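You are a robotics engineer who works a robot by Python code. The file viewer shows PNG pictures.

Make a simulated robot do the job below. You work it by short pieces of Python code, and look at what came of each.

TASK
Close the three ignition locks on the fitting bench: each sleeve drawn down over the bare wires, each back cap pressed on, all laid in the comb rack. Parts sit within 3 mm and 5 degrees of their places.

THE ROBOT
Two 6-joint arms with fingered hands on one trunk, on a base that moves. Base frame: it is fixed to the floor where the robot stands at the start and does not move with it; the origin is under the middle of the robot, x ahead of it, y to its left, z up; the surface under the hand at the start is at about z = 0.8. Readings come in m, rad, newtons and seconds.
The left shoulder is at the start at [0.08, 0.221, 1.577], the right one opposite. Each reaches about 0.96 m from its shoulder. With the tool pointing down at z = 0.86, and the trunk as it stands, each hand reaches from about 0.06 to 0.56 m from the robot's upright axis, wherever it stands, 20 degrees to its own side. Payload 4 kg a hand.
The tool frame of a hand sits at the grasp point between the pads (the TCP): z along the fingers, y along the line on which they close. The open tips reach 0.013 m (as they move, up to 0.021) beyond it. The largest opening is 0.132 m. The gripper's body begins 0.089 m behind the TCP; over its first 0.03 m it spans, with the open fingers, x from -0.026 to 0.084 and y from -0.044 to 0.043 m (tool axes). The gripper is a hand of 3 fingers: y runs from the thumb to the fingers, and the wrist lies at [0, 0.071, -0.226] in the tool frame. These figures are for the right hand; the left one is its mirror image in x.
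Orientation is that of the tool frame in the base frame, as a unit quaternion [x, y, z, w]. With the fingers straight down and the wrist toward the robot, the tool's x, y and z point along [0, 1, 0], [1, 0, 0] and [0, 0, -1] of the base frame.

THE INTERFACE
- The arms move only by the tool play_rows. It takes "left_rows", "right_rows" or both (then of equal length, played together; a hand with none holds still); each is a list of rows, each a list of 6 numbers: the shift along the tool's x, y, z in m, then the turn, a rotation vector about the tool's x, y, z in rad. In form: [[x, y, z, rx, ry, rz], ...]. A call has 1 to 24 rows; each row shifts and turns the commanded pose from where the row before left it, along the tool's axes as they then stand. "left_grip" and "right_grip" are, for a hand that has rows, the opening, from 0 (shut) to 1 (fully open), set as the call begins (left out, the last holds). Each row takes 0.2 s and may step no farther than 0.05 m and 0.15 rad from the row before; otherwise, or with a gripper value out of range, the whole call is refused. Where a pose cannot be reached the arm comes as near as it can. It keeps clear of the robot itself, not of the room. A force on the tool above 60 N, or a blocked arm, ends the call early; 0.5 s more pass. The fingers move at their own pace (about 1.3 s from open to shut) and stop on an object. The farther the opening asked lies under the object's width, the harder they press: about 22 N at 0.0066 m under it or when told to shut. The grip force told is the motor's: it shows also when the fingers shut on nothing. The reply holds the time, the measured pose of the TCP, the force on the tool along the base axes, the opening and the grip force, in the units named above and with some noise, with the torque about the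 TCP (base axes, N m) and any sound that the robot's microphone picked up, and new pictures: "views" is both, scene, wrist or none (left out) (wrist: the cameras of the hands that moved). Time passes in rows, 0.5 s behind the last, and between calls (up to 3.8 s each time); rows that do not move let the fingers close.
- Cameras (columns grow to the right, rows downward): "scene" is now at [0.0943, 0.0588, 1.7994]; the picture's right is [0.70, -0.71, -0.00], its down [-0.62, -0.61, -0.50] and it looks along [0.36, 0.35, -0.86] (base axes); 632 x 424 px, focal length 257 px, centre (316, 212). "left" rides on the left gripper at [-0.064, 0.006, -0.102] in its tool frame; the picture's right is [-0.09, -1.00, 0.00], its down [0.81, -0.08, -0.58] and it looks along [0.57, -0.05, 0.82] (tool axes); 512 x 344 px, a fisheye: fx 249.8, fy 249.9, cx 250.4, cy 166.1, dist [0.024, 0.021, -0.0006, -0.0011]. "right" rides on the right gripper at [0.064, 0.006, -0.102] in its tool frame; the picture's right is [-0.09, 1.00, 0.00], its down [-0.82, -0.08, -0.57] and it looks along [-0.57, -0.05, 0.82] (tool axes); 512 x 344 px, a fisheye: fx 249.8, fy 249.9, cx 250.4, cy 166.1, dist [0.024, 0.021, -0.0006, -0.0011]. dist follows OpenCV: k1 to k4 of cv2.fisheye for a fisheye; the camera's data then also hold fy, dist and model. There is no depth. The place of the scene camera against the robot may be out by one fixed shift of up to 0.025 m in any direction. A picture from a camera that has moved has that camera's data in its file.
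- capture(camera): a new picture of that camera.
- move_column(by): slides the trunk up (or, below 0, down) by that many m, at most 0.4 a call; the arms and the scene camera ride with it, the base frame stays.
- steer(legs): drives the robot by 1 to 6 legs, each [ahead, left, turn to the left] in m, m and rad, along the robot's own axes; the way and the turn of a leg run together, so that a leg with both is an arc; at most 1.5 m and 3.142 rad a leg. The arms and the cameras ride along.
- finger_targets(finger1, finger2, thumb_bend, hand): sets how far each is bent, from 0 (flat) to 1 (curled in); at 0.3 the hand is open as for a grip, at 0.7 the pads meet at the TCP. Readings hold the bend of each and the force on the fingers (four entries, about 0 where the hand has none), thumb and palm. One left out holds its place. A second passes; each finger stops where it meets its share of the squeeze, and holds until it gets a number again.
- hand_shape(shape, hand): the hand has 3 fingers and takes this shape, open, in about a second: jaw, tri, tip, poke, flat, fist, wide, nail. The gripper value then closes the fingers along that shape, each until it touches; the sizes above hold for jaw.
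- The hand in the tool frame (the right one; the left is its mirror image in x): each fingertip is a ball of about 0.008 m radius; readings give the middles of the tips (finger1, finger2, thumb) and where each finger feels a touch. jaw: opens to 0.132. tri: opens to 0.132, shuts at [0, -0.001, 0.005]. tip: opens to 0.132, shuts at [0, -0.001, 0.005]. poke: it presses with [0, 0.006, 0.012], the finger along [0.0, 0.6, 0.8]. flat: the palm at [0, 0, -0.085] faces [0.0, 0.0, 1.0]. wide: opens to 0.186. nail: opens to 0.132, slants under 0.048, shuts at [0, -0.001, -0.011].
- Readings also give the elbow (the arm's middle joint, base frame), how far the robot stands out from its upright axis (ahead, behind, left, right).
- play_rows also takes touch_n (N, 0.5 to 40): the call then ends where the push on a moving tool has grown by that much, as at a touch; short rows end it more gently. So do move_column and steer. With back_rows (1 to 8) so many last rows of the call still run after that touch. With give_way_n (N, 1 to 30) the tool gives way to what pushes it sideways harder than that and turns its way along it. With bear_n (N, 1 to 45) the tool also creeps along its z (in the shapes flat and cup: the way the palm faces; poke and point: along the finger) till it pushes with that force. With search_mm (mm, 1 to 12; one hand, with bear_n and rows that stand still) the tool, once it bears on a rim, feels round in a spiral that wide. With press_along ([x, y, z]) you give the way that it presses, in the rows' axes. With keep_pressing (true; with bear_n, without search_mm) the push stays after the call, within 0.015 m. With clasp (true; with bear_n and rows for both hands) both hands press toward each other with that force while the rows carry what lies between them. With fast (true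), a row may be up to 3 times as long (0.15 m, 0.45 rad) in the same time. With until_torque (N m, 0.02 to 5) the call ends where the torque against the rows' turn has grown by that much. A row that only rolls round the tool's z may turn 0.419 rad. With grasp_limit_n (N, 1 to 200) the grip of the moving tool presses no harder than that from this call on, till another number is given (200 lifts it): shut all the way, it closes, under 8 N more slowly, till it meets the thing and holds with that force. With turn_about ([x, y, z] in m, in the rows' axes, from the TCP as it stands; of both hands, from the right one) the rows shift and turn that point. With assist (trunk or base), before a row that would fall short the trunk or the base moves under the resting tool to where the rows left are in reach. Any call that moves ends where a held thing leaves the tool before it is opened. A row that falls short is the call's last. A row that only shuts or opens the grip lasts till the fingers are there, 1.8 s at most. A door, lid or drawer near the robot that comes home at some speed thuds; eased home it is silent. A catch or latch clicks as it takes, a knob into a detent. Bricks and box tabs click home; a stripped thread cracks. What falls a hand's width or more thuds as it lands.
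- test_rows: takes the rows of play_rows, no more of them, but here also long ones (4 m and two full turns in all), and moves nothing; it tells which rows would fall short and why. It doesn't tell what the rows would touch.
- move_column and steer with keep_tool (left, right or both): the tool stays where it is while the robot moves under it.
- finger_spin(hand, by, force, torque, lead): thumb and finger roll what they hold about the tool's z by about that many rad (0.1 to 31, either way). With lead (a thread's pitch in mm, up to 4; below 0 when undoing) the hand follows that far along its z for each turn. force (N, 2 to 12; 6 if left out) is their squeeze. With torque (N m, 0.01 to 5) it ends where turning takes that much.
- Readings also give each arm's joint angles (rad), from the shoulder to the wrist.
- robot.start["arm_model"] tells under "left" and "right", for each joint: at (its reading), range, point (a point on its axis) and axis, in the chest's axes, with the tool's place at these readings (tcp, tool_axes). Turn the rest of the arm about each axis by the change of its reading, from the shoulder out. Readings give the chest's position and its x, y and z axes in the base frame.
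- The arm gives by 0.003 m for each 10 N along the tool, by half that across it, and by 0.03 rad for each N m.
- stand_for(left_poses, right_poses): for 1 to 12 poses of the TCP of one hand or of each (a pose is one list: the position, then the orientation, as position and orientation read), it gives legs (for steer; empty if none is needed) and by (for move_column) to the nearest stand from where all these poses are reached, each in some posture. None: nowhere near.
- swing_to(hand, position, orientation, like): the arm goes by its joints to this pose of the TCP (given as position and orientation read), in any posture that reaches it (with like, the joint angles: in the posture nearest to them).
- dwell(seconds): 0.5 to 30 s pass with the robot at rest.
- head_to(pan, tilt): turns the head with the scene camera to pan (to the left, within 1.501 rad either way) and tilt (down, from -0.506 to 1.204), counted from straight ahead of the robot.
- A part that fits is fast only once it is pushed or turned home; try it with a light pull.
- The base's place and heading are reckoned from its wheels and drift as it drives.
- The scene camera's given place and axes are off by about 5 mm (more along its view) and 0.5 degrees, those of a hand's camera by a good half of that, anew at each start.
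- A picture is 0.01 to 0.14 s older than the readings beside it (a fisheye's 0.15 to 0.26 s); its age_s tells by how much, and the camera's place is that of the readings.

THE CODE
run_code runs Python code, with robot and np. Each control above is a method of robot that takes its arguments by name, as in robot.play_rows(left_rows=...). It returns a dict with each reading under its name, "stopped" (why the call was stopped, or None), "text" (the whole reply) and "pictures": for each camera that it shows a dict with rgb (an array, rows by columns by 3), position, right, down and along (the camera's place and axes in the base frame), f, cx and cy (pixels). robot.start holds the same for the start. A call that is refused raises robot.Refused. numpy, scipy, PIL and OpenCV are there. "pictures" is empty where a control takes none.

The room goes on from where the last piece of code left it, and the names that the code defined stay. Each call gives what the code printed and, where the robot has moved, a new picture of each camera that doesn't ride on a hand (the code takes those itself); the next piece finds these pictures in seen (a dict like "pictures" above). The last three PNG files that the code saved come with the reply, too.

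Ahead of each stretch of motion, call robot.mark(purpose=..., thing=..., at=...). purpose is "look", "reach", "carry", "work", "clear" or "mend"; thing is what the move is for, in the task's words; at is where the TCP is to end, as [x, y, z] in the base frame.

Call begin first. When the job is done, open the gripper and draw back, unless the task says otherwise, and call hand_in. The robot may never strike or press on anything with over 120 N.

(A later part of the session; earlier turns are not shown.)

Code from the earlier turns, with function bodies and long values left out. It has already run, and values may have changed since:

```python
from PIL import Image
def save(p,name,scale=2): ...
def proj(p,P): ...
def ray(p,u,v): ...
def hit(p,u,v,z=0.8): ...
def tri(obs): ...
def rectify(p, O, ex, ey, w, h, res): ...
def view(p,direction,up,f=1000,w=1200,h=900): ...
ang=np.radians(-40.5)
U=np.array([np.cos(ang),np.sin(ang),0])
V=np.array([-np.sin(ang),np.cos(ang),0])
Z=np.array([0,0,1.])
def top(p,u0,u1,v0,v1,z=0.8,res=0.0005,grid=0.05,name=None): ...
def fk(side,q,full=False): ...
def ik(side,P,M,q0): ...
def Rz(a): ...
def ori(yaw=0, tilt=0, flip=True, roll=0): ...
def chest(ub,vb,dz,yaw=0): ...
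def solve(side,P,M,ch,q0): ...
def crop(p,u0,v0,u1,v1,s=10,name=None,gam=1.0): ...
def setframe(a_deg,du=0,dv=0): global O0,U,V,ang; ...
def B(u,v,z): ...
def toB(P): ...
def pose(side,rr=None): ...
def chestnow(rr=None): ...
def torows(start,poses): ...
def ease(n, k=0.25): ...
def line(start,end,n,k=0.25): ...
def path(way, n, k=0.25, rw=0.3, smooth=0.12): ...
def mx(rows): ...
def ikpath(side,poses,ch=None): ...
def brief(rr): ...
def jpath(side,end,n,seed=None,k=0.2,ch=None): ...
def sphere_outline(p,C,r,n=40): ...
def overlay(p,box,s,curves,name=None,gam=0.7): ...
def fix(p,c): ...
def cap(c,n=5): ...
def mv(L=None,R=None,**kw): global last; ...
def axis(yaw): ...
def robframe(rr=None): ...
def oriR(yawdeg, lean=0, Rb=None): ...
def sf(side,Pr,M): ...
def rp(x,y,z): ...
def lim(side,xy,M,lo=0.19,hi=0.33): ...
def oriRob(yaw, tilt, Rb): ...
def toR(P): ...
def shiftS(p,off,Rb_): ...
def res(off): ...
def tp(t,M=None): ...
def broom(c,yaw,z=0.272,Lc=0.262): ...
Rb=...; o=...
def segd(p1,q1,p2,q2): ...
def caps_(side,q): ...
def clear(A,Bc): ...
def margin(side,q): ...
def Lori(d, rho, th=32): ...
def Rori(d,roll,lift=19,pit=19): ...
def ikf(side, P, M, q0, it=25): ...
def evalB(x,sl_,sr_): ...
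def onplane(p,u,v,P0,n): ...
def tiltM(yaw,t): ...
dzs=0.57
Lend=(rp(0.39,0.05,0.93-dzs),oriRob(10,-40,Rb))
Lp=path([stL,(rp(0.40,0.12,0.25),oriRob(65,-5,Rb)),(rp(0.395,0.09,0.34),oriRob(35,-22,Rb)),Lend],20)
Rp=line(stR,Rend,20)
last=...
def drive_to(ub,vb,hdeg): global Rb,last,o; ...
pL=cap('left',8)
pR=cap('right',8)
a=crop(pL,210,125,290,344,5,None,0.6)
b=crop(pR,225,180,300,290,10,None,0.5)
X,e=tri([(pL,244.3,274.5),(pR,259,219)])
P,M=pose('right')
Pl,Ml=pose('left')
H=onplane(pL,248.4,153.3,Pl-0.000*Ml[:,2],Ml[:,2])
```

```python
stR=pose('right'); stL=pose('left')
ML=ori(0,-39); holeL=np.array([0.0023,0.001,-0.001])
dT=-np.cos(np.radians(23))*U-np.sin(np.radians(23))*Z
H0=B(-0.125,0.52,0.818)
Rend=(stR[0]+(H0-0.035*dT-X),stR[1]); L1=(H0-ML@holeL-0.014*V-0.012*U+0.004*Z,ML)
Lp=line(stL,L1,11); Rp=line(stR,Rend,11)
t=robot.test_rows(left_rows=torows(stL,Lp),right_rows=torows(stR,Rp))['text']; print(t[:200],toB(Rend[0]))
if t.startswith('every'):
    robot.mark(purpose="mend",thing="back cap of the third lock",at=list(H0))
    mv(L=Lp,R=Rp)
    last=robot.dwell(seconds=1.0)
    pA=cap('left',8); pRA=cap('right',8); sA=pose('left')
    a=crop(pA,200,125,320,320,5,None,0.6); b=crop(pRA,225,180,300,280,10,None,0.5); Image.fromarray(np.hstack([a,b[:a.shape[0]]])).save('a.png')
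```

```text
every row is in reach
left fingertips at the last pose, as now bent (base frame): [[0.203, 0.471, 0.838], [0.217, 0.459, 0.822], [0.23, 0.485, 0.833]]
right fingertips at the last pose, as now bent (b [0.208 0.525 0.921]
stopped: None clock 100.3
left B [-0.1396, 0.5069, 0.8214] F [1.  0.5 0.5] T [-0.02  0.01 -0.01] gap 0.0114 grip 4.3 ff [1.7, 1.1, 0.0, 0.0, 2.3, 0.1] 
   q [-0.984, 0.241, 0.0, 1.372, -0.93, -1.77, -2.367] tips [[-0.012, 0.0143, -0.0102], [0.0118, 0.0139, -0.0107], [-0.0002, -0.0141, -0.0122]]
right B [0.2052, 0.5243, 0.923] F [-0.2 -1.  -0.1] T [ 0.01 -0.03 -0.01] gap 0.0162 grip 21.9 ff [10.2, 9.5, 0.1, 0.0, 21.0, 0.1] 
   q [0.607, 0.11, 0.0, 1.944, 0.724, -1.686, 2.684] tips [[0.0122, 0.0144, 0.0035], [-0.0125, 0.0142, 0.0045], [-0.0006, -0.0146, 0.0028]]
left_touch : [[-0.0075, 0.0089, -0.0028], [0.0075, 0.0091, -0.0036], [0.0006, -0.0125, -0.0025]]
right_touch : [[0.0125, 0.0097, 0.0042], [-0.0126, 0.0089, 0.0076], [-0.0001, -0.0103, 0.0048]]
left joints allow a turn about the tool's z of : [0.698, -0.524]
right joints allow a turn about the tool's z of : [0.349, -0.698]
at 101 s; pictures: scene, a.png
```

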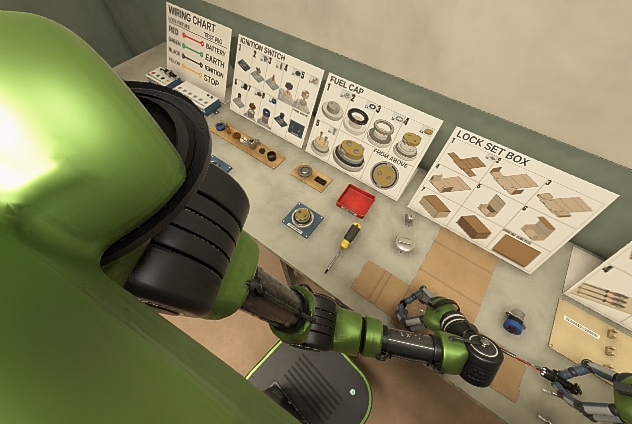

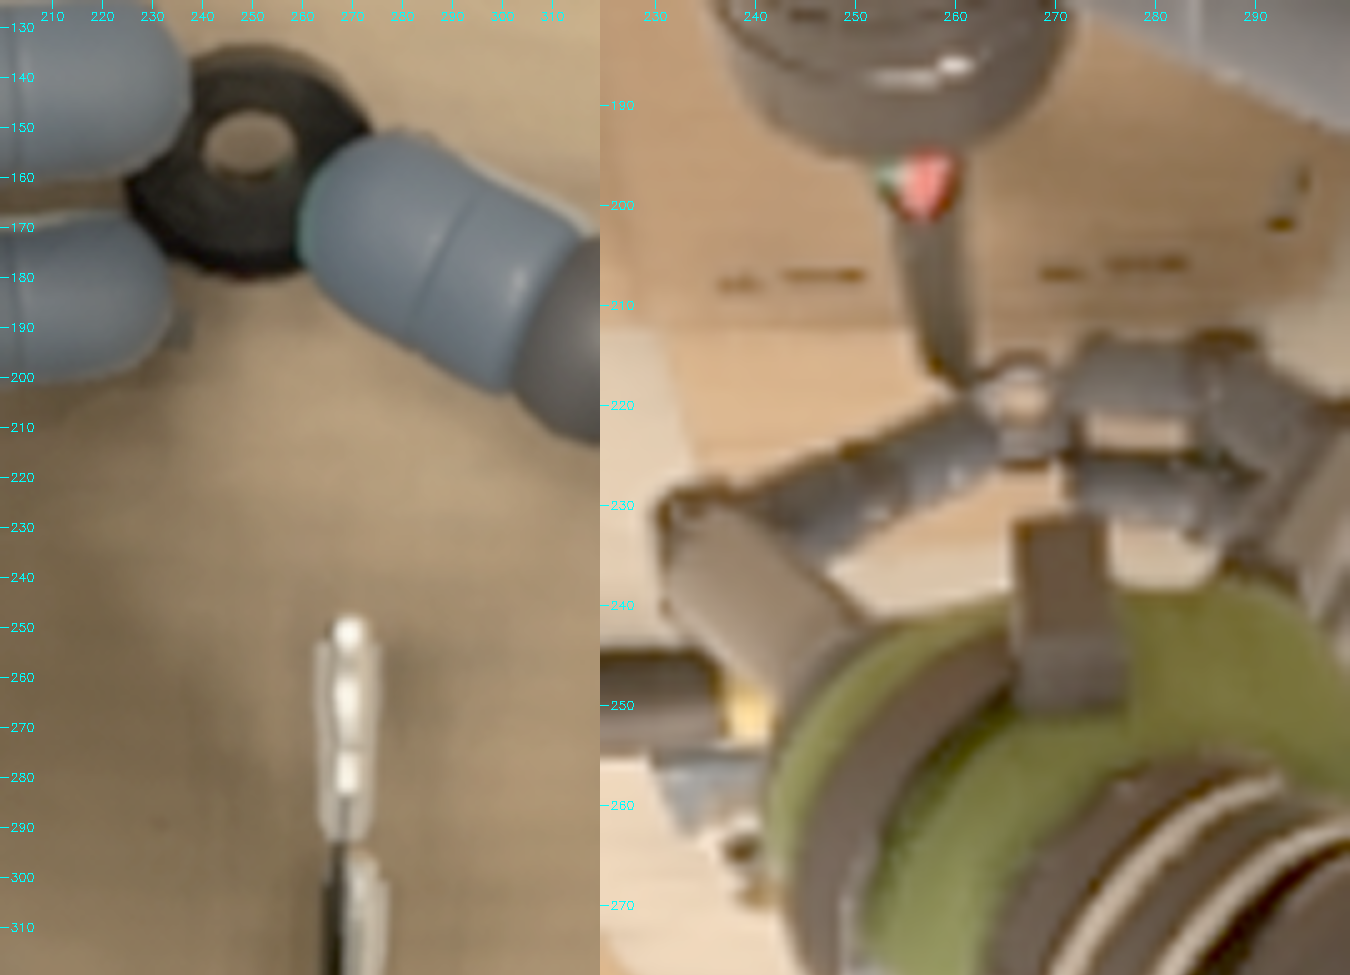

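```python
def relcam(p,frame):
    P,M=frame; q=dict(p); q['position']=M.T@(p['position']-P)
    for k in ['right','down','along']: q[k]=M.T@p[k]
    return q
fR1=stR; fRA=pose('right')
X1,e=tri([(relcam(pL,fR1),244.0,273.3),(relcam(pA,fRA),269.3,247.7)]); print(X1,e); XA=fRA[0]+fRA[1]@X1; print(toB(XA),sA[1].T@(XA-sA[0]))
X1b,e=tri([(relcam(pL,fR1),243.2,309),(relcam(pA,fRA),268.7,293.3)]); print(X1b,e,np.linalg.norm(X1b-X1),toB(fRA[0]+fRA[1]@X1b))
mv(L=line(sA,(sA[0]+0.0125*V+0.008*U-0.002*Z,ML),4))
pB=cap('left',8); pRB=cap('right',8); sB=pose('left')
a=crop(pB,200,125,320,320,5,None,0.6); b=crop(pRB,225,180,300,280,10,None,0.5); Image.fromarray(np.hstack([a,b[:a.shape[0]]])).save('a.png')
```

```text
[-0.252 -0.006  0.188] [array([0.5, 0.6]), array([-0.8, -0.8])]
[-0.098  0.518  0.838] [ 0.022 -0.011 -0.039]
[-0.239 -0.006  0.173] [array([-0.1, -0.2]), array([0.1, 0.2])] 0.019808053596419416 [-0.08   0.518  0.847]
stopped: None clock 102.6
left B [-0.1315, 0.5188, 0.8203] F [ 0.5 -0.4 -0.1] T [-0.02 -0.    0.01] gap 0.0106 grip 4.0 ff [2.3, 1.7, 0.0, 0.1, 3.4, 0.0] 
   q [-0.965, 0.279, 0.0, 1.309, -0.929, -1.749, -2.356] tips [[-0.012, 0.0143, -0.0102], [0.0118, 0.0139, -0.0107], [-0.0001, -0.0144, -0.0126]]
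right B [0.2051, 0.5241, 0.9232] F [-0.5 -0.4 -0.8] T [ 0.   -0.02  0.  ] gap 0.0162 grip 22.2 ff [10.1, 9.6, 0.0, 0.0, 21.0, 0.0] 
   q [0.607, 0.11, 0.0, 1.944, 0.724, -1.686, 2.684] tips [[0.0122, 0.0144, 0.0035], [-0.0125, 0.0142, 0.0045], [-0.0006, -0.0146, 0.0028]]
left_touch : [[-0.0072, 0.0093, -0.0032], [0.0065, 0.0091, -0.0036], [0.0011, -0.0113, -0.0033]]
right_touch : [[0.0123, 0.0101, 0.0037], [-0.0122, 0.0079, 0.0073], [0.0005, -0.0102, 0.0045]]
left joints allow a turn about the tool's z of : [0.698, -0.524]
at 103 s; pictures: scene, a.png
```

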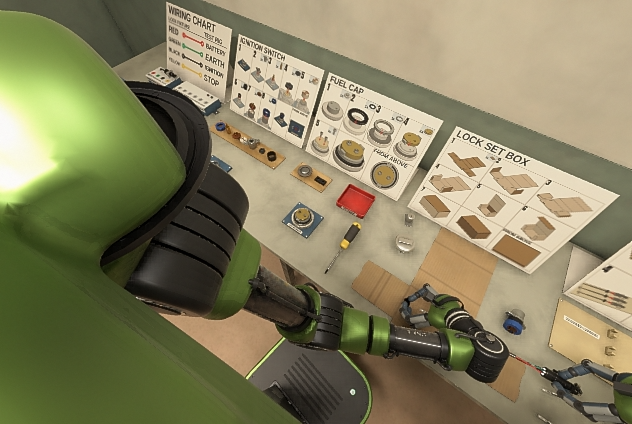

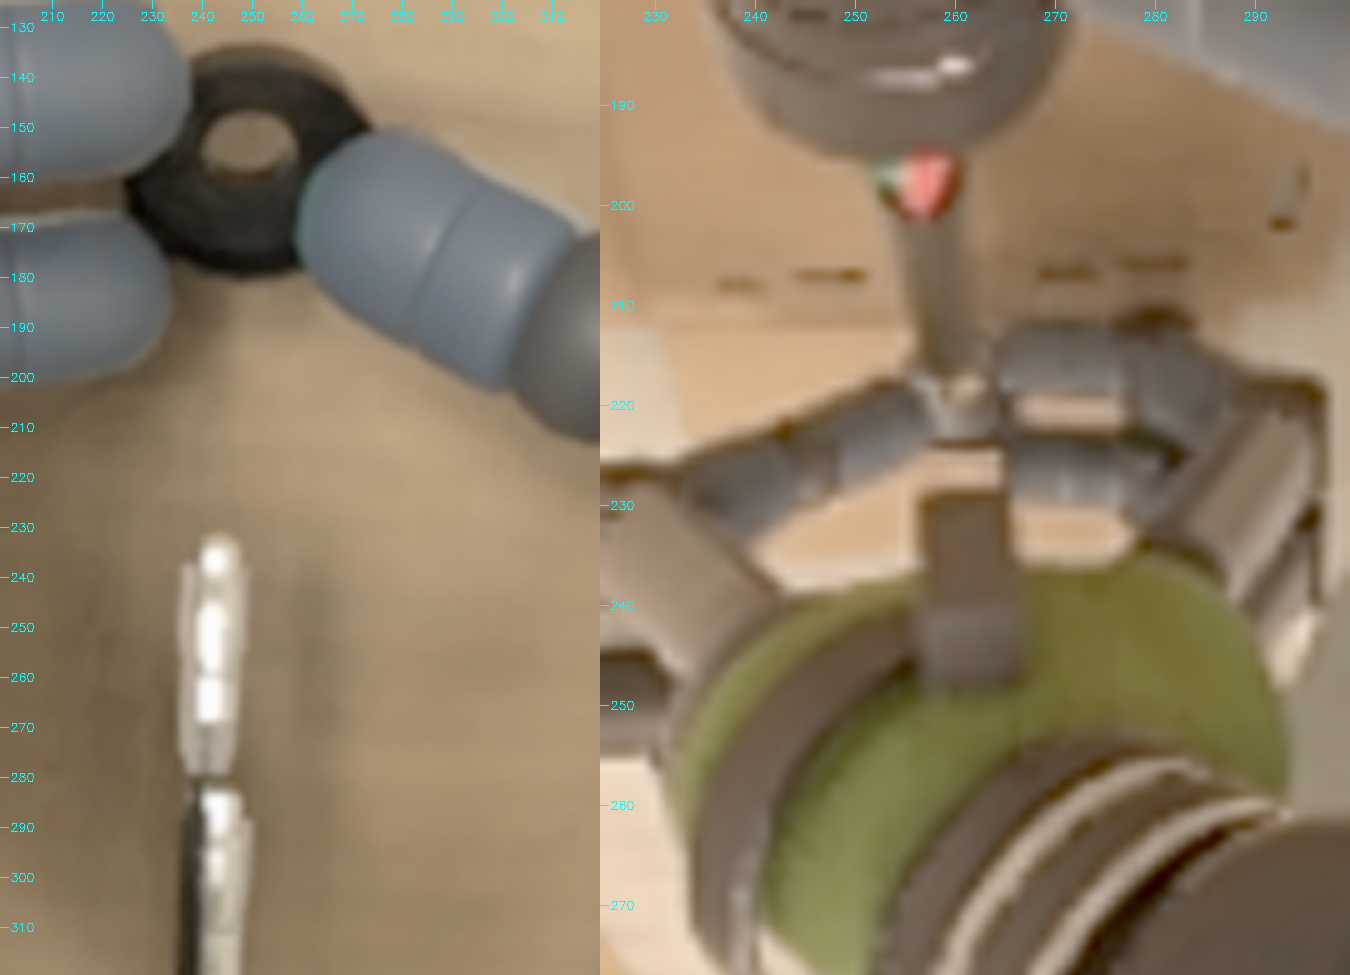

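```python
fRB=pose('right')
Xab,e=tri([(pA,269.3,247.7),(pB,243.3,231.3)]); print(toB(Xab),e)
X3,e=tri([(relcam(pL,fR1),244.0,273.3),(relcam(pA,fRA),269.3,247.7),(relcam(pB,fRB),243.3,231.3)]); X3=fRB[0]+fRB[1]@X3; print(toB(X3),e)
X3b,e=tri([(relcam(pL,fR1),243.2,309),(relcam(pA,fRA),268.7,293.3),(relcam(pB,fRB),241,279.3)]); X3b=fRB[0]+fRB[1]@X3b; print(toB(X3b),e)
Xr,e=tri([(pB,243.3,231.3),(pRB,259,217)]); print('with R',toB(Xr),e)
Hh,e=tri([(pB,249.3,153.5),(pRB,260,218)]); print('hole',toB(Hh),e,sB[1].T@(Hh-sB[0]))
Hh2,e=tri([(pA,249.3,153.5),(pRA,266.8,220.2)]); print('hole',e,sA[1].T@(Hh2-sA[0]))
print(toB(onplane(pB,249.3,153.5,sB[0]-0.001*sB[1][:,2],sB[1][:,2])))
```

```text
[-0.096  0.519  0.834] [array([ 0.1, -0.2]), array([-0.1,  0.2])]
[-0.096  0.518  0.834] [array([1.4, 0.3]), array([-0.6, -0.3]), array([-1.4, -0.1])]
[-0.078  0.519  0.842] [array([ 0.8, -0.3]), array([0. , 0.5]), array([-1.1, -0.1])]
with R [-0.096  0.52   0.83 ] [array([1.9, 0.1]), array([ 0.5, -0. ])]
hole [-0.132  0.519  0.817] [array([-0.7, -0.1]), array([-0.2,  0. ])] [ 0.002 -0.001  0.002]
hole [array([-1.5, -0. ]), array([-0.4,  0.1])] [ 0.002 -0.     0.001]
[-0.131  0.52   0.821]
at 103 s; pictures: none, as the robot has not moved
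```

```python
dT=-np.cos(np.radians(24))*U-np.sin(np.radians(24))*Z
Hn=onplane(pB,249.3,153.5,sB[0]-0.001*sB[1][:,2],sB[1][:,2])
mv(L=line(sB,(sB[0]+(X3-Hn)+0.008*dT,sB[1]),6))
pC=cap('left',8); pRC=cap('right',8); sC=pose('left')
a=crop(pC,200,125,300,250,8,None,0.6); b=crop(pRC,225,180,300,280,10,None,0.5); Image.fromarray(np.hstack([a,b[:a.shape[0]]])).save('a.png')
print(proj(pC,X3))
```

```text
stopped: None clock 104.2
left B [-0.105, 0.518, 0.8289] F [0.3 0.6 0.7] T [0.02 0.03 0.  ] gap 0.0106 grip 4.2 ff [2.4, 1.7, 0.0, 0.0, 3.5, 0.0] 
   q [-0.99, 0.351, 0.0, 1.232, -0.925, -1.766, -2.337] tips [[-0.012, 0.0143, -0.0102], [0.0118, 0.0139, -0.0107], [-0.0001, -0.0144, -0.0126]]
right B [0.2052, 0.5242, 0.9231] F [-0.6  0.8 -0.7] T [-0.04 -0.05 -0.03] gap 0.0162 grip 22.0 ff [10.2, 9.5, 0.1, 0.1, 21.0, 0.1] 
   q [0.607, 0.11, 0.0, 1.946, 0.724, -1.686, 2.684] tips [[0.0122, 0.0144, 0.0035], [-0.0125, 0.0142, 0.0045], [-0.0006, -0.0146, 0.0028]]
left_touch : [[-0.0067, 0.0094, -0.0032], [0.0066, 0.0088, -0.0035], [0.0013, -0.0112, -0.0024]]
right_touch : [[0.0126, 0.0094, 0.0042], [-0.0122, 0.0087, 0.0069], [-0.0002, -0.0099, 0.0049]]
left joints allow a turn about the tool's z of : [0.698, -0.524]
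[247.757 167.732]
at 104 s; pictures: scene, a.png
```

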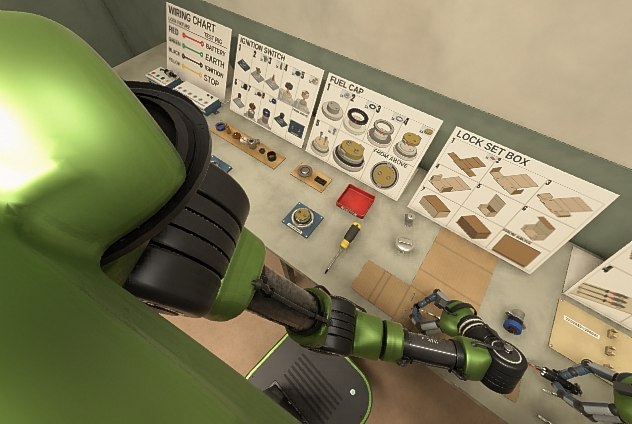

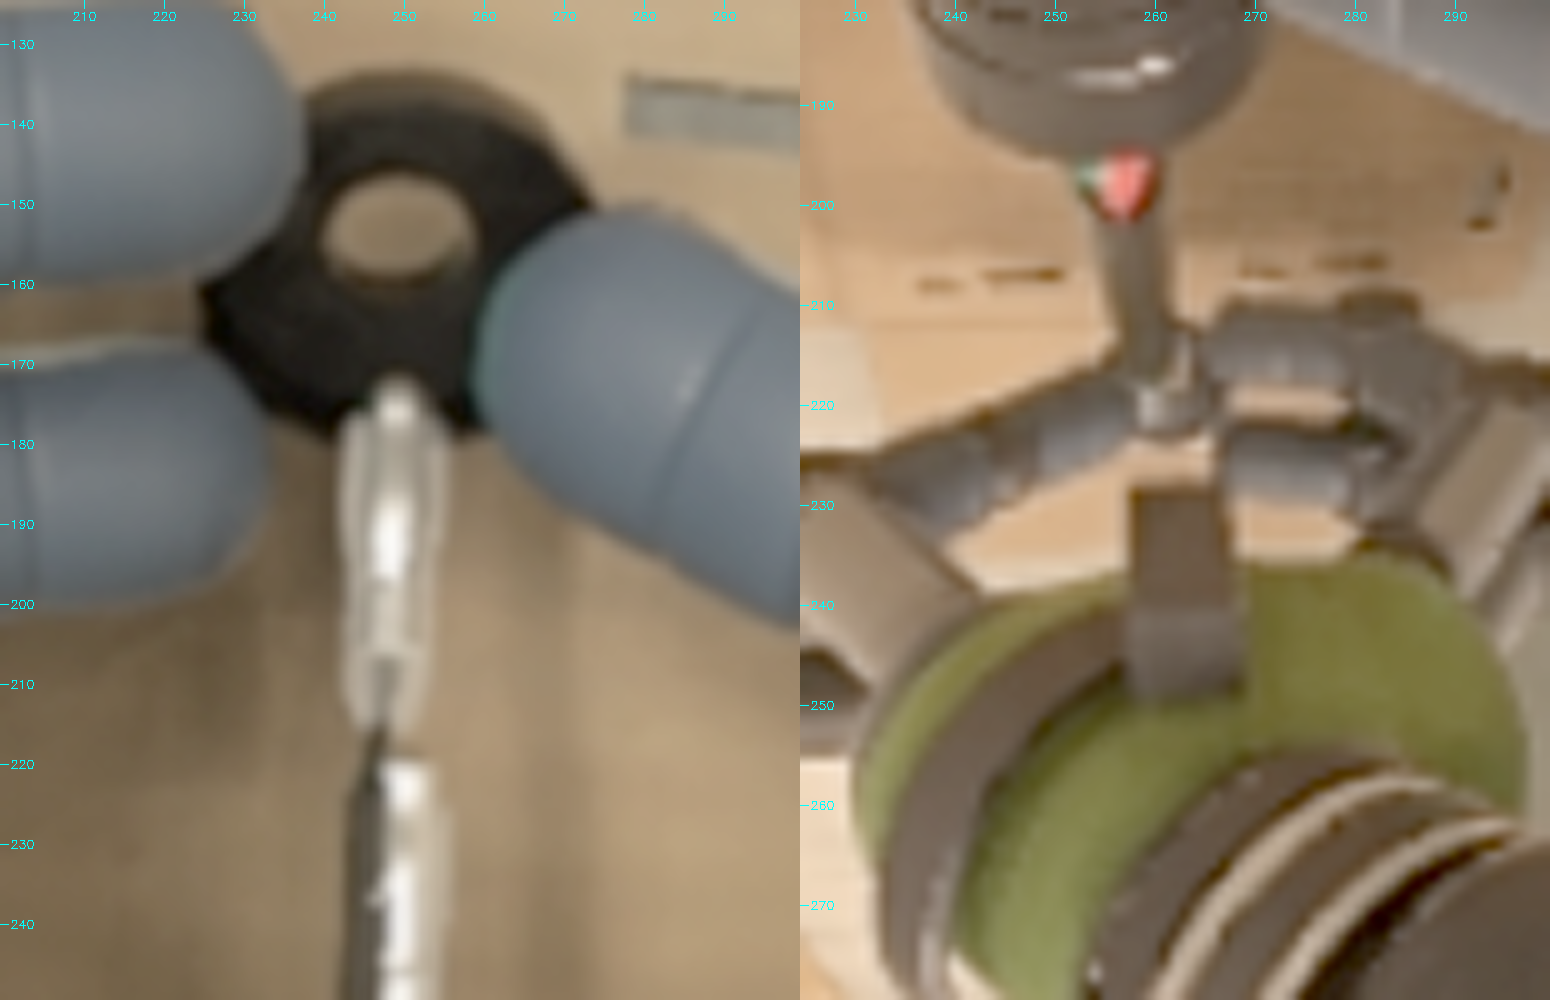

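```python
for nm,ob in dict(tip=[(pA,269.3,247.7),(pB,243.3,231.3),(pC,249,171.5)],base=[(pA,268.7,293.3),(pB,241,279.3),(pC,247.3,216.3)]).items():
    Xc,e=tri(ob); print(nm,np.round(toB(Xc),4),e,np.round(toB(tri(ob[1:])[0]),4))
Xc=tri([(pA,269.3,247.7),(pB,243.3,231.3),(pC,249,171.5)])[0]
Hn=onplane(pC,249.3,153.5,sC[0]-0.001*sC[1][:,2],sC[1][:,2]); print(np.round(toB(Hn),4),np.round(toB(pC['position']),4),np.round(toB(pB['position']),4))
print(np.round(toB(tri([(pC,249,171.5),(pRC,259,217)])[0]),4),np.round(toB(tri([(pC,249.3,153.5),(pRC,260.8,217)])[0]),4))
for p_,a_,b_ in [(pL,(244.0,273.3),(243.2,309)),(pA,(269.3,247.7),(268.7,293.3)),(pB,(243.3,231.3),(241,279.3)),(pC,(249,171.5),(247.3,216.3))]:
    r1,r2=ray(p_,*a_),ray(p_,*b_); an=np.arccos(r1@r2); print('dist for 20 mm',0.02*np.linalg.norm(np.cross(r2,dT))/np.sin(an), toB(p_['position']+r1*0.02*np.linalg.norm(np.cross(r2,dT))/np.sin(an)))
```

```text
tip [-0.095  0.519  0.829] [array([-0.6, -0.4]), array([0.4, 0.7]), array([ 0.2, -0.3])] [-0.095  0.519  0.827]
base [-0.074  0.52   0.834] [array([-0.9, -0.2]), array([0.8, 0.6]), array([ 0.1, -0.4])] [-0.074  0.52   0.832]
[-0.103  0.519  0.829] [-0.089  0.513  0.948] [-0.117  0.514  0.94 ]
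[-0.095  0.52   0.83 ] [-0.104  0.518  0.827]
dist for 20 mm 0.1435884762330464 [-0.141  0.524  0.915]
dist for 20 mm 0.1120648706905475 [-0.096  0.519  0.835]
dist for 20 mm 0.10574539087586156 [-0.097  0.519  0.836]
dist for 20 mm 0.10757447547787347 [-0.094  0.519  0.841]
at 104 s; pictures: none, as the robot has not moved
```

```python
w1=(sC[0]+0.009*U+0.0012*Z+0.0002*V,sC[1]); w2=(w1[0]+0.014*U+0.005*Z,sC[1])
mv(L=path([sC,w1,w2],9,smooth=0.05))
pD=cap('left',8); pRD=cap('right',8); sD=pose('left')
a=crop(pD,200,105,300,230,8,None,0.6); b=crop(pRD,225,180,300,280,10,None,0.5); Image.fromarray(np.hstack([a,b[:a.shape[0]]])).save('a.png')
print(proj(pD,Xc))
```

```text
stopped: None clock 106.3
left B [-0.081, 0.5186, 0.8349] F [ 0.3 -0.  -0.2] T [ 0.04 -0.02  0.04] gap 0.0106 grip 4.7 ff [2.4, 1.8, 0.0, 0.0, 3.3, 0.0] 
   q [-1.007, 0.417, 0.0, 1.152, -0.92, -1.77, -2.314] tips [[-0.012, 0.0143, -0.0102], [0.0118, 0.0139, -0.0107], [-0.0001, -0.0144, -0.0126]]
right B [0.2052, 0.5242, 0.9231] F [-0.1 -0.5 -0.6] T [ 0.    0.01 -0.01] gap 0.0162 grip 22.0 ff [10.1, 9.5, 0.0, 0.1, 21.1, 0.0] 
   q [0.607, 0.11, 0.0, 1.946, 0.724, -1.686, 2.684] tips [[0.0122, 0.0144, 0.0035], [-0.0125, 0.0142, 0.0045], [-0.0006, -0.0146, 0.0028]]
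left_touch : [[-0.0071, 0.0086, -0.0029], [0.007, 0.0086, -0.0022], [0.0012, -0.0125, -0.0015]]
right_touch : [[0.0117, 0.0101, 0.0037], [-0.0121, 0.0082, 0.0065], [-0.0001, -0.0102, 0.0049]]
left joints allow a turn about the tool's z of : [0.698, -0.524]
[250.095 125.264]
at 106 s; pictures: scene, a.png
```

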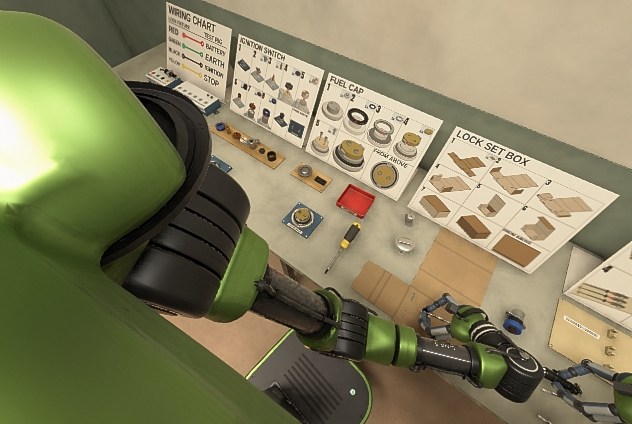

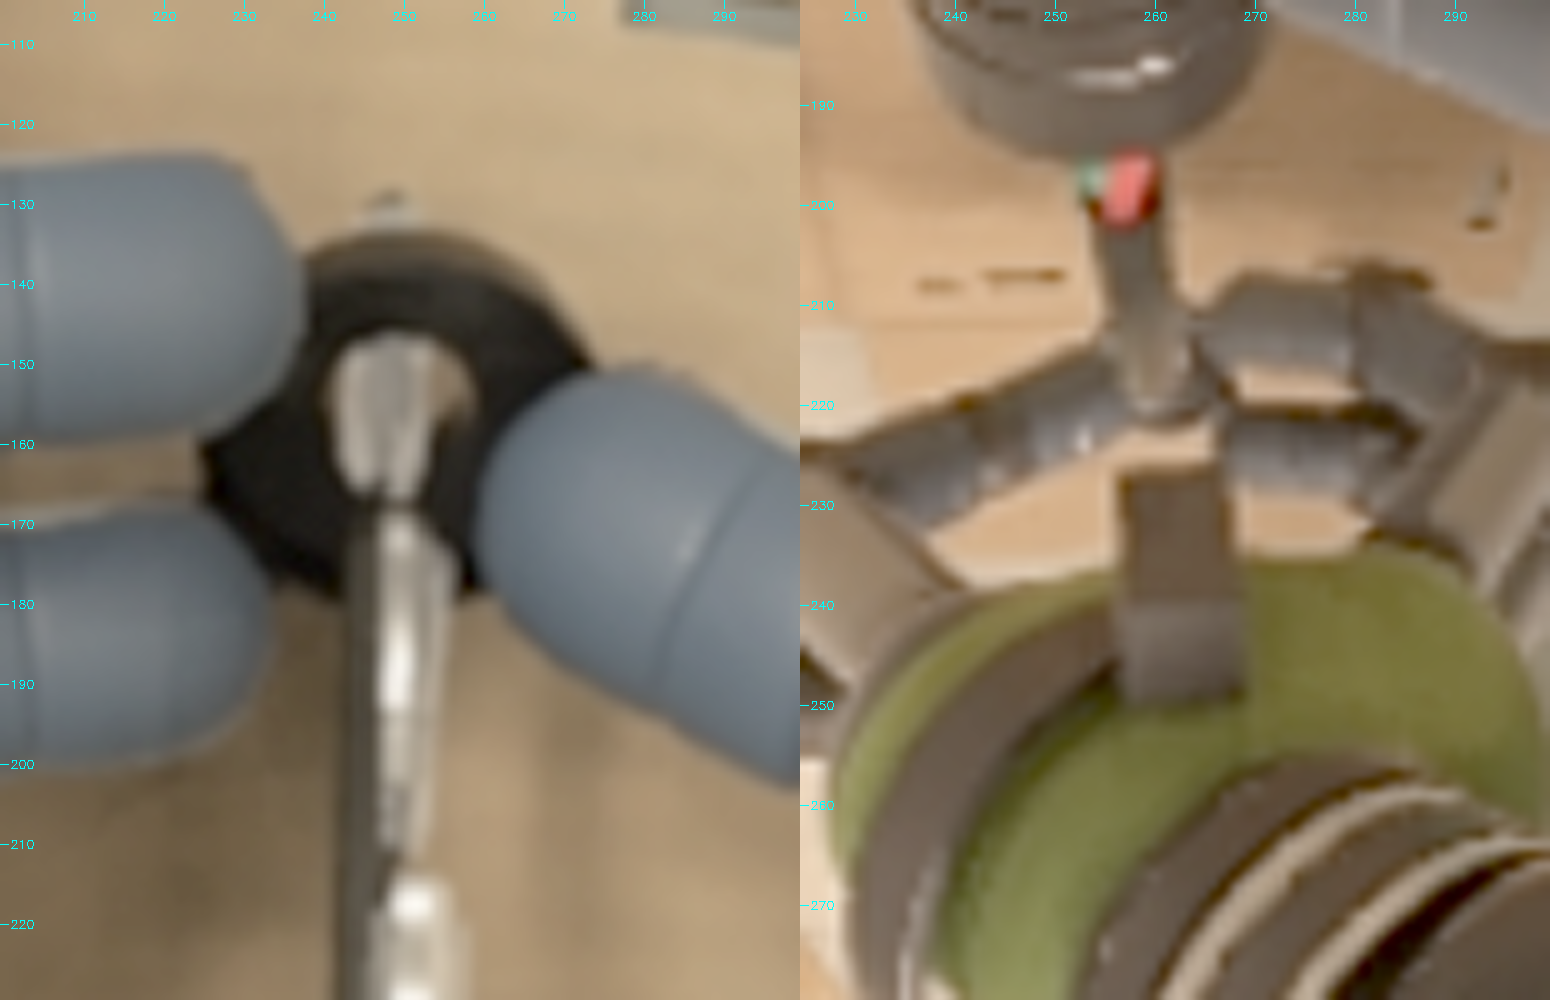

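```python
stR=pose('right'); stL=pose('left')
d20=-np.cos(np.radians(19))*U-np.sin(np.radians(19))*Z
sh=-0.016*Z-0.015*U
Lp=line(stL,(stL[0]+sh,stL[1]),14); Rp=line(stR,(stR[0]+sh+0.058*d20,stR[1]),14)
t=robot.test_rows(left_rows=torows(stL,Lp),right_rows=torows(stR,Rp))['text']; print(t[:200])
if t.startswith('every'):
    mv(L=Lp,R=Rp)
pD=cap('left',8); pRD=cap('right',8); save(pD,'a.png'); save(pRD,'b.png')
```

```text
every row is in reach
left fingertips at the last pose, as now bent (base frame): [[0.245, 0.452, 0.835], [0.26, 0.44, 0.82], [0.271, 0.467, 0.829]]
right fingertips at the last pose, as now bent (bas
stopped: stopped in row 14 (left hand): the held thing left the tool; the commanded pose is now the measured one clock 110.1
left B [-0.0946, 0.5194, 0.8198] F [ 0.7 -0.2  0.7] T [0.04 0.03 0.  ] gap 0.0001 grip 3.8 ff [1.7, 1.5, 0.0, 0.1, 2.7, 0.0] 
   q [-0.997, 0.382, 0.0, 1.159, -0.918, -1.745, -2.299] tips [[-0.0126, 0.0077, -0.01], [0.0118, 0.0078, -0.0104], [-0.0005, -0.0086, -0.0108]]
right B [0.1352, 0.5254, 0.8864] F [ 0.   0.4 -0.9] T [-0.02  0.01  0.  ] gap 0.0161 grip 21.8 ff [9.8, 8.3, 0.0, 0.0, 20.1, 0.1] 
   q [0.468, -0.037, 0.0, 2.007, 0.667, -1.539, 2.726] tips [[0.0122, 0.0144, 0.0035], [-0.0117, 0.0122, 0.0039], [-0.0006, -0.0146, 0.0028]]
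left_touch : [[-0.0069, 0.0025, -0.0028], [0.012, 0.0003, -0.0089], [0.0052, -0.0051, -0.0026]]
right_touch : [[0.0115, 0.0102, 0.0035], [-0.0114, 0.0089, 0.0089], [0.0002, -0.0113, 0.0058]]
left joints allow a turn about the tool's z of : [0.698, -0.524]
right joints allow a turn about the tool's z of : [0.175, -1.047]
stopped in row 14 (left hand) : the held thing left the tool; the commanded pose is now the measured one
at 110 s; pictures: scene, a.png, b.png
```

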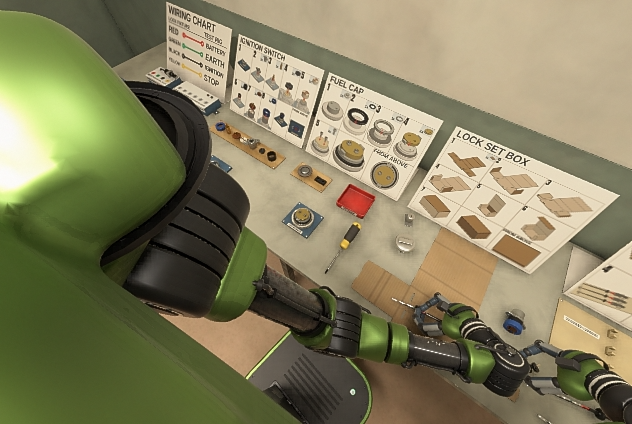

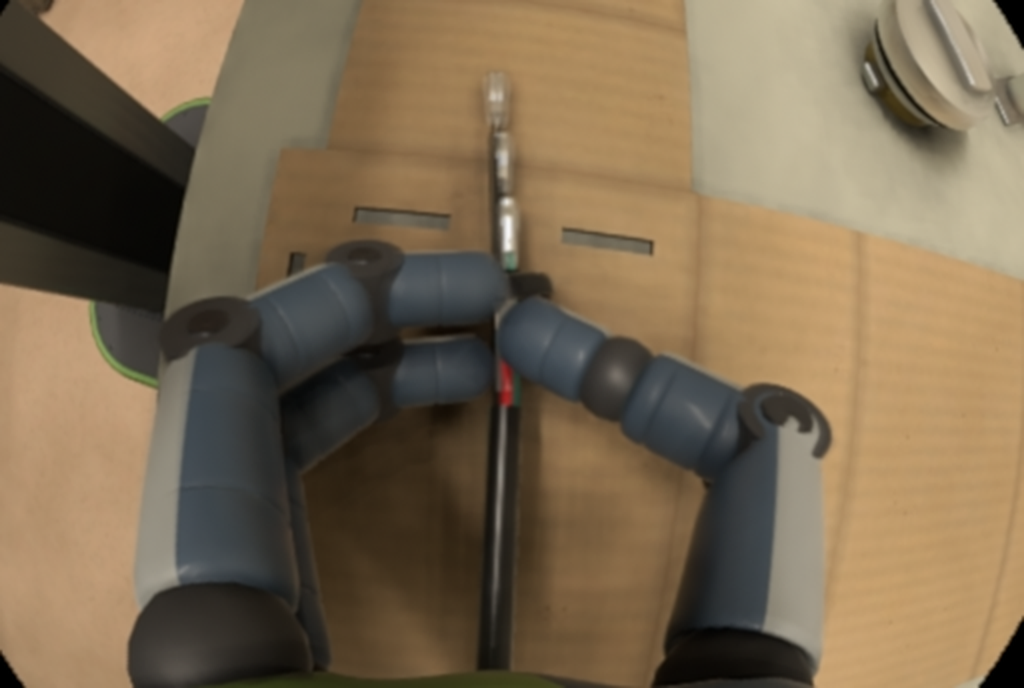

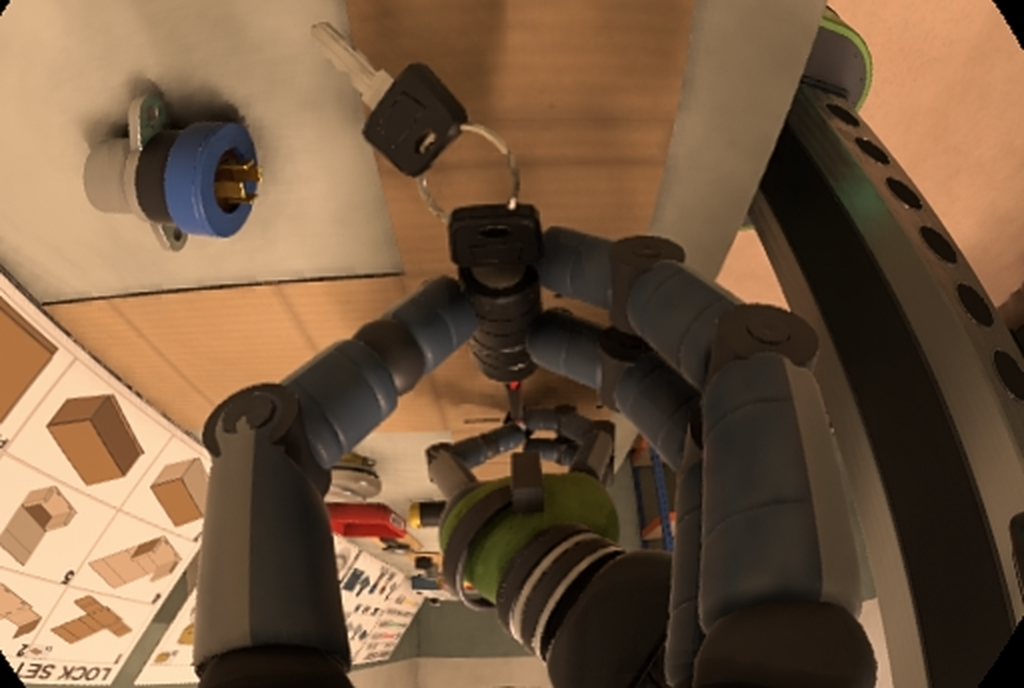

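```python
last=robot.play_rows(left_rows=[[0]*6],left_grip=0.17); print(last['left_finger_gap'])
stR=pose('right'); stL=pose('left')
Lend=(B(-0.125,0.522,0.87),ori(-30,5))
Lp=path([stL,(stL[0]+0.035*Z+0.006*U,stL[1]),Lend],16,smooth=0.08)
Rend=(B(0.134,0.524,0.833),ori(0,-16))
Rp=line(stR,Rend,16)
print(ikpath('left',Lp)[-1],ikpath('right',Rp)[-1])
t=robot.test_rows(left_rows=torows(stL,Lp),right_rows=torows(stR,Rp))['text']; print(t[:200])
if t.startswith('every'):
    robot.mark(purpose="mend",thing="third ignition lock",at=list(B(0.134,0.524,0.82)))
    mv(L=Lp,R=Rp)
pD=cap('left',8); pRD=cap('right',8); save(pD,'a.png'); save(pRD,'b.png')
```

```text
0.0226
[-0.656 -0.083  0.     2.039 -0.13  -1.266 -2.815  0.   ] [ 0.41  -0.099  0.     1.925  0.569 -1.345  2.676  0.   ]
every row is in reach
left fingertips at the last pose, as now bent (base frame): [[0.212, 0.488, 0.88], [0.22, 0.465, 0.882], [0.253, 0.491, 0.882]]
right fingertips at the last pose, as now bent (ba
stopped: None clock 115.4
left B [-0.1246, 0.5211, 0.8695] F [-0.4  0.  -0.1] T [ 0.   -0.02  0.04] gap 0.0227 grip 0.0 ff [0.0, 0.0, 0.1, 0.0, 0.0, 0.0] 
   q [-0.668, -0.087, 0.0, 2.047, -0.141, -1.269, -2.803] tips [[-0.0117, 0.0194, -0.0112], [0.0126, 0.0188, -0.0113], [0.0004, -0.021, -0.0118]]
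right B [0.1336, 0.5235, 0.8338] F [0.4 0.2 0.4] T [0.02 0.03 0.02] gap 0.0153 grip 22.1 ff [11.0, 8.8, 0.0, 0.1, 20.0, 0.0] 
   q [0.422, -0.108, 0.0, 1.937, 0.583, -1.351, 2.667] tips [[0.0122, 0.0144, 0.0035], [-0.0117, 0.0122, 0.0039], [-0.0006, -0.0146, 0.0028]]
right_touch : [[0.0121, 0.01, 0.0024], [-0.0104, 0.0086, 0.0105], [0.0001, -0.0104, 0.0059]]
left joints allow a turn about the tool's z of : [0.175, -1.396]
right joints allow a turn about the tool's z of : [0.175, -1.222]
at 115 s; pictures: scene, a.png, b.png
```

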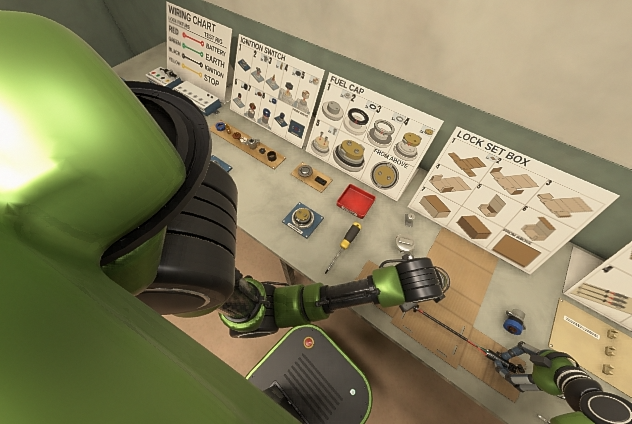

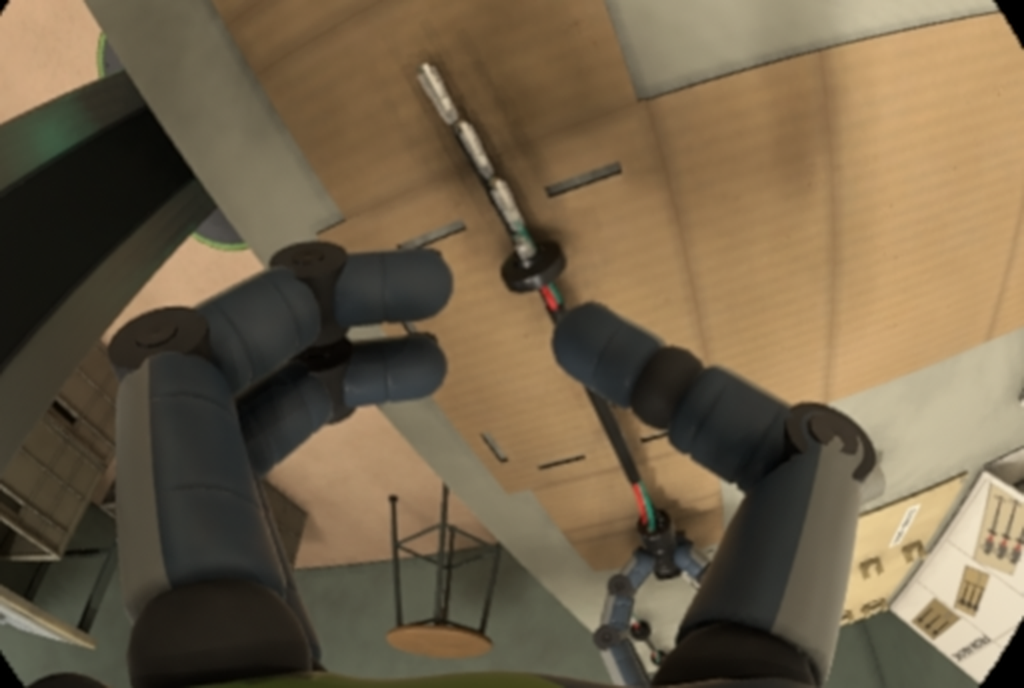

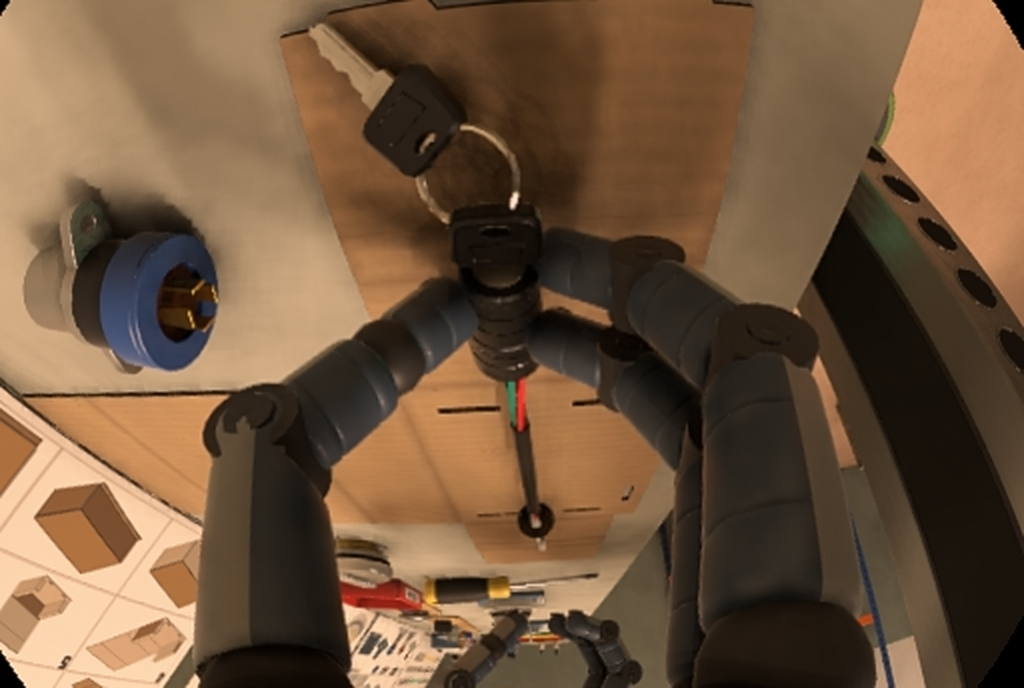

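```python
stR=pose('right')
mv(R=line(stR,(B(0.132,0.5237,0.8275),ori(0,-12)),4),touch_n=3)
stR=pose('right')
mv(R=[stR,stR]+line(stR,(B(0.132,0.5237,0.8207),ori(0,-12)),3),right_grip=0.25)
pRD=cap('right',8); top(pRD,-0.13,0.22,0.47,0.58,z=0.8125,res=0.00022,grid=0.02,name='a.png'); save(pRD,'b.png')
pD=cap('left',8); top(pD,-0.2,0.15,0.47,0.58,z=0.8125,res=0.00022,grid=0.02,name='c.png')
```

```text
stopped: stopped in row 4 (right hand): the force on the tool changed by as much as was asked; the commanded pose now lies on the row's line, as far along as the tool got clock 117.0
left B [-0.1247, 0.5215, 0.8698] F [-0.1 -0.6  0.3] T [-0.01  0.    0.04] gap 0.0227 grip 0.1 ff [0.1, 0.0, 0.0, 0.0, 0.0, 0.1] 
   q [-0.667, -0.087, 0.0, 2.047, -0.141, -1.271, -2.803] tips [[-0.0117, 0.0194, -0.0112], [0.0126, 0.0188, -0.0113], [0.0004, -0.021, -0.0118]]
right B [0.1324, 0.5239, 0.8308] F [0.5 0.3 0. ] T [-0.01  0.04  0.02] gap 0.0153 grip 22.0 ff [11.0, 10.6, 0.0, 0.0, 21.0, 0.1] 
   q [0.38, -0.124, 0.0, 1.953, 0.513, -1.312, 2.674] tips [[0.0122, 0.0144, 0.0035], [-0.0117, 0.0122, 0.0039], [-0.0006, -0.0146, 0.0028]]
right_touch : [[0.012, 0.0101, 0.0039], [-0.0117, 0.0092, 0.0081], [0.0006, -0.0095, 0.0062]]
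right joints allow a turn about the tool's z of : [0.175, -1.222]
stopped in row 4 (right hand) : the force on the tool changed by as much as was asked; the commanded pose now lies on the row's line, as far along as the tool got
stopped: None clock 119.5
left B [-0.1249, 0.5212, 0.87] F [-0.6  0.1  0.4] T [-0.   -0.01  0.01] gap 0.0227 grip 0.0 ff [0.0, 0.0, 0.1, 0.1, 0.0, 0.0] 
   q [-0.667, -0.087, 0.0, 2.047, -0.141, -1.271, -2.803] tips [[-0.0117, 0.0194, -0.0112], [0.0126, 0.0188, -0.0113], [0.0004, -0.021, -0.0118]]
right B [0.1314, 0.523, 0.819] F [-0.6 -1.1  2.2] T [-0.07 -0.01 -0.02] gap 0.0324 grip 0.1 ff [2.9, 0.0, 0.0, 0.0, 0.0, 0.1] 
   q [0.377, -0.133, 0.0, 1.932, 0.515, -1.283, 2.649] tips [[0.0122, 0.024, 0.0059], [-0.012, 0.0249, 0.005], [0.0003, -0.0258, 0.0038]]
right_touch : [[0.016, 0.0236, 0.0137], None, None]
right joints allow a turn about the tool's z of : [0.175, -1.222]
at 119 s; pictures: scene, a.png, b.png, c.png
```

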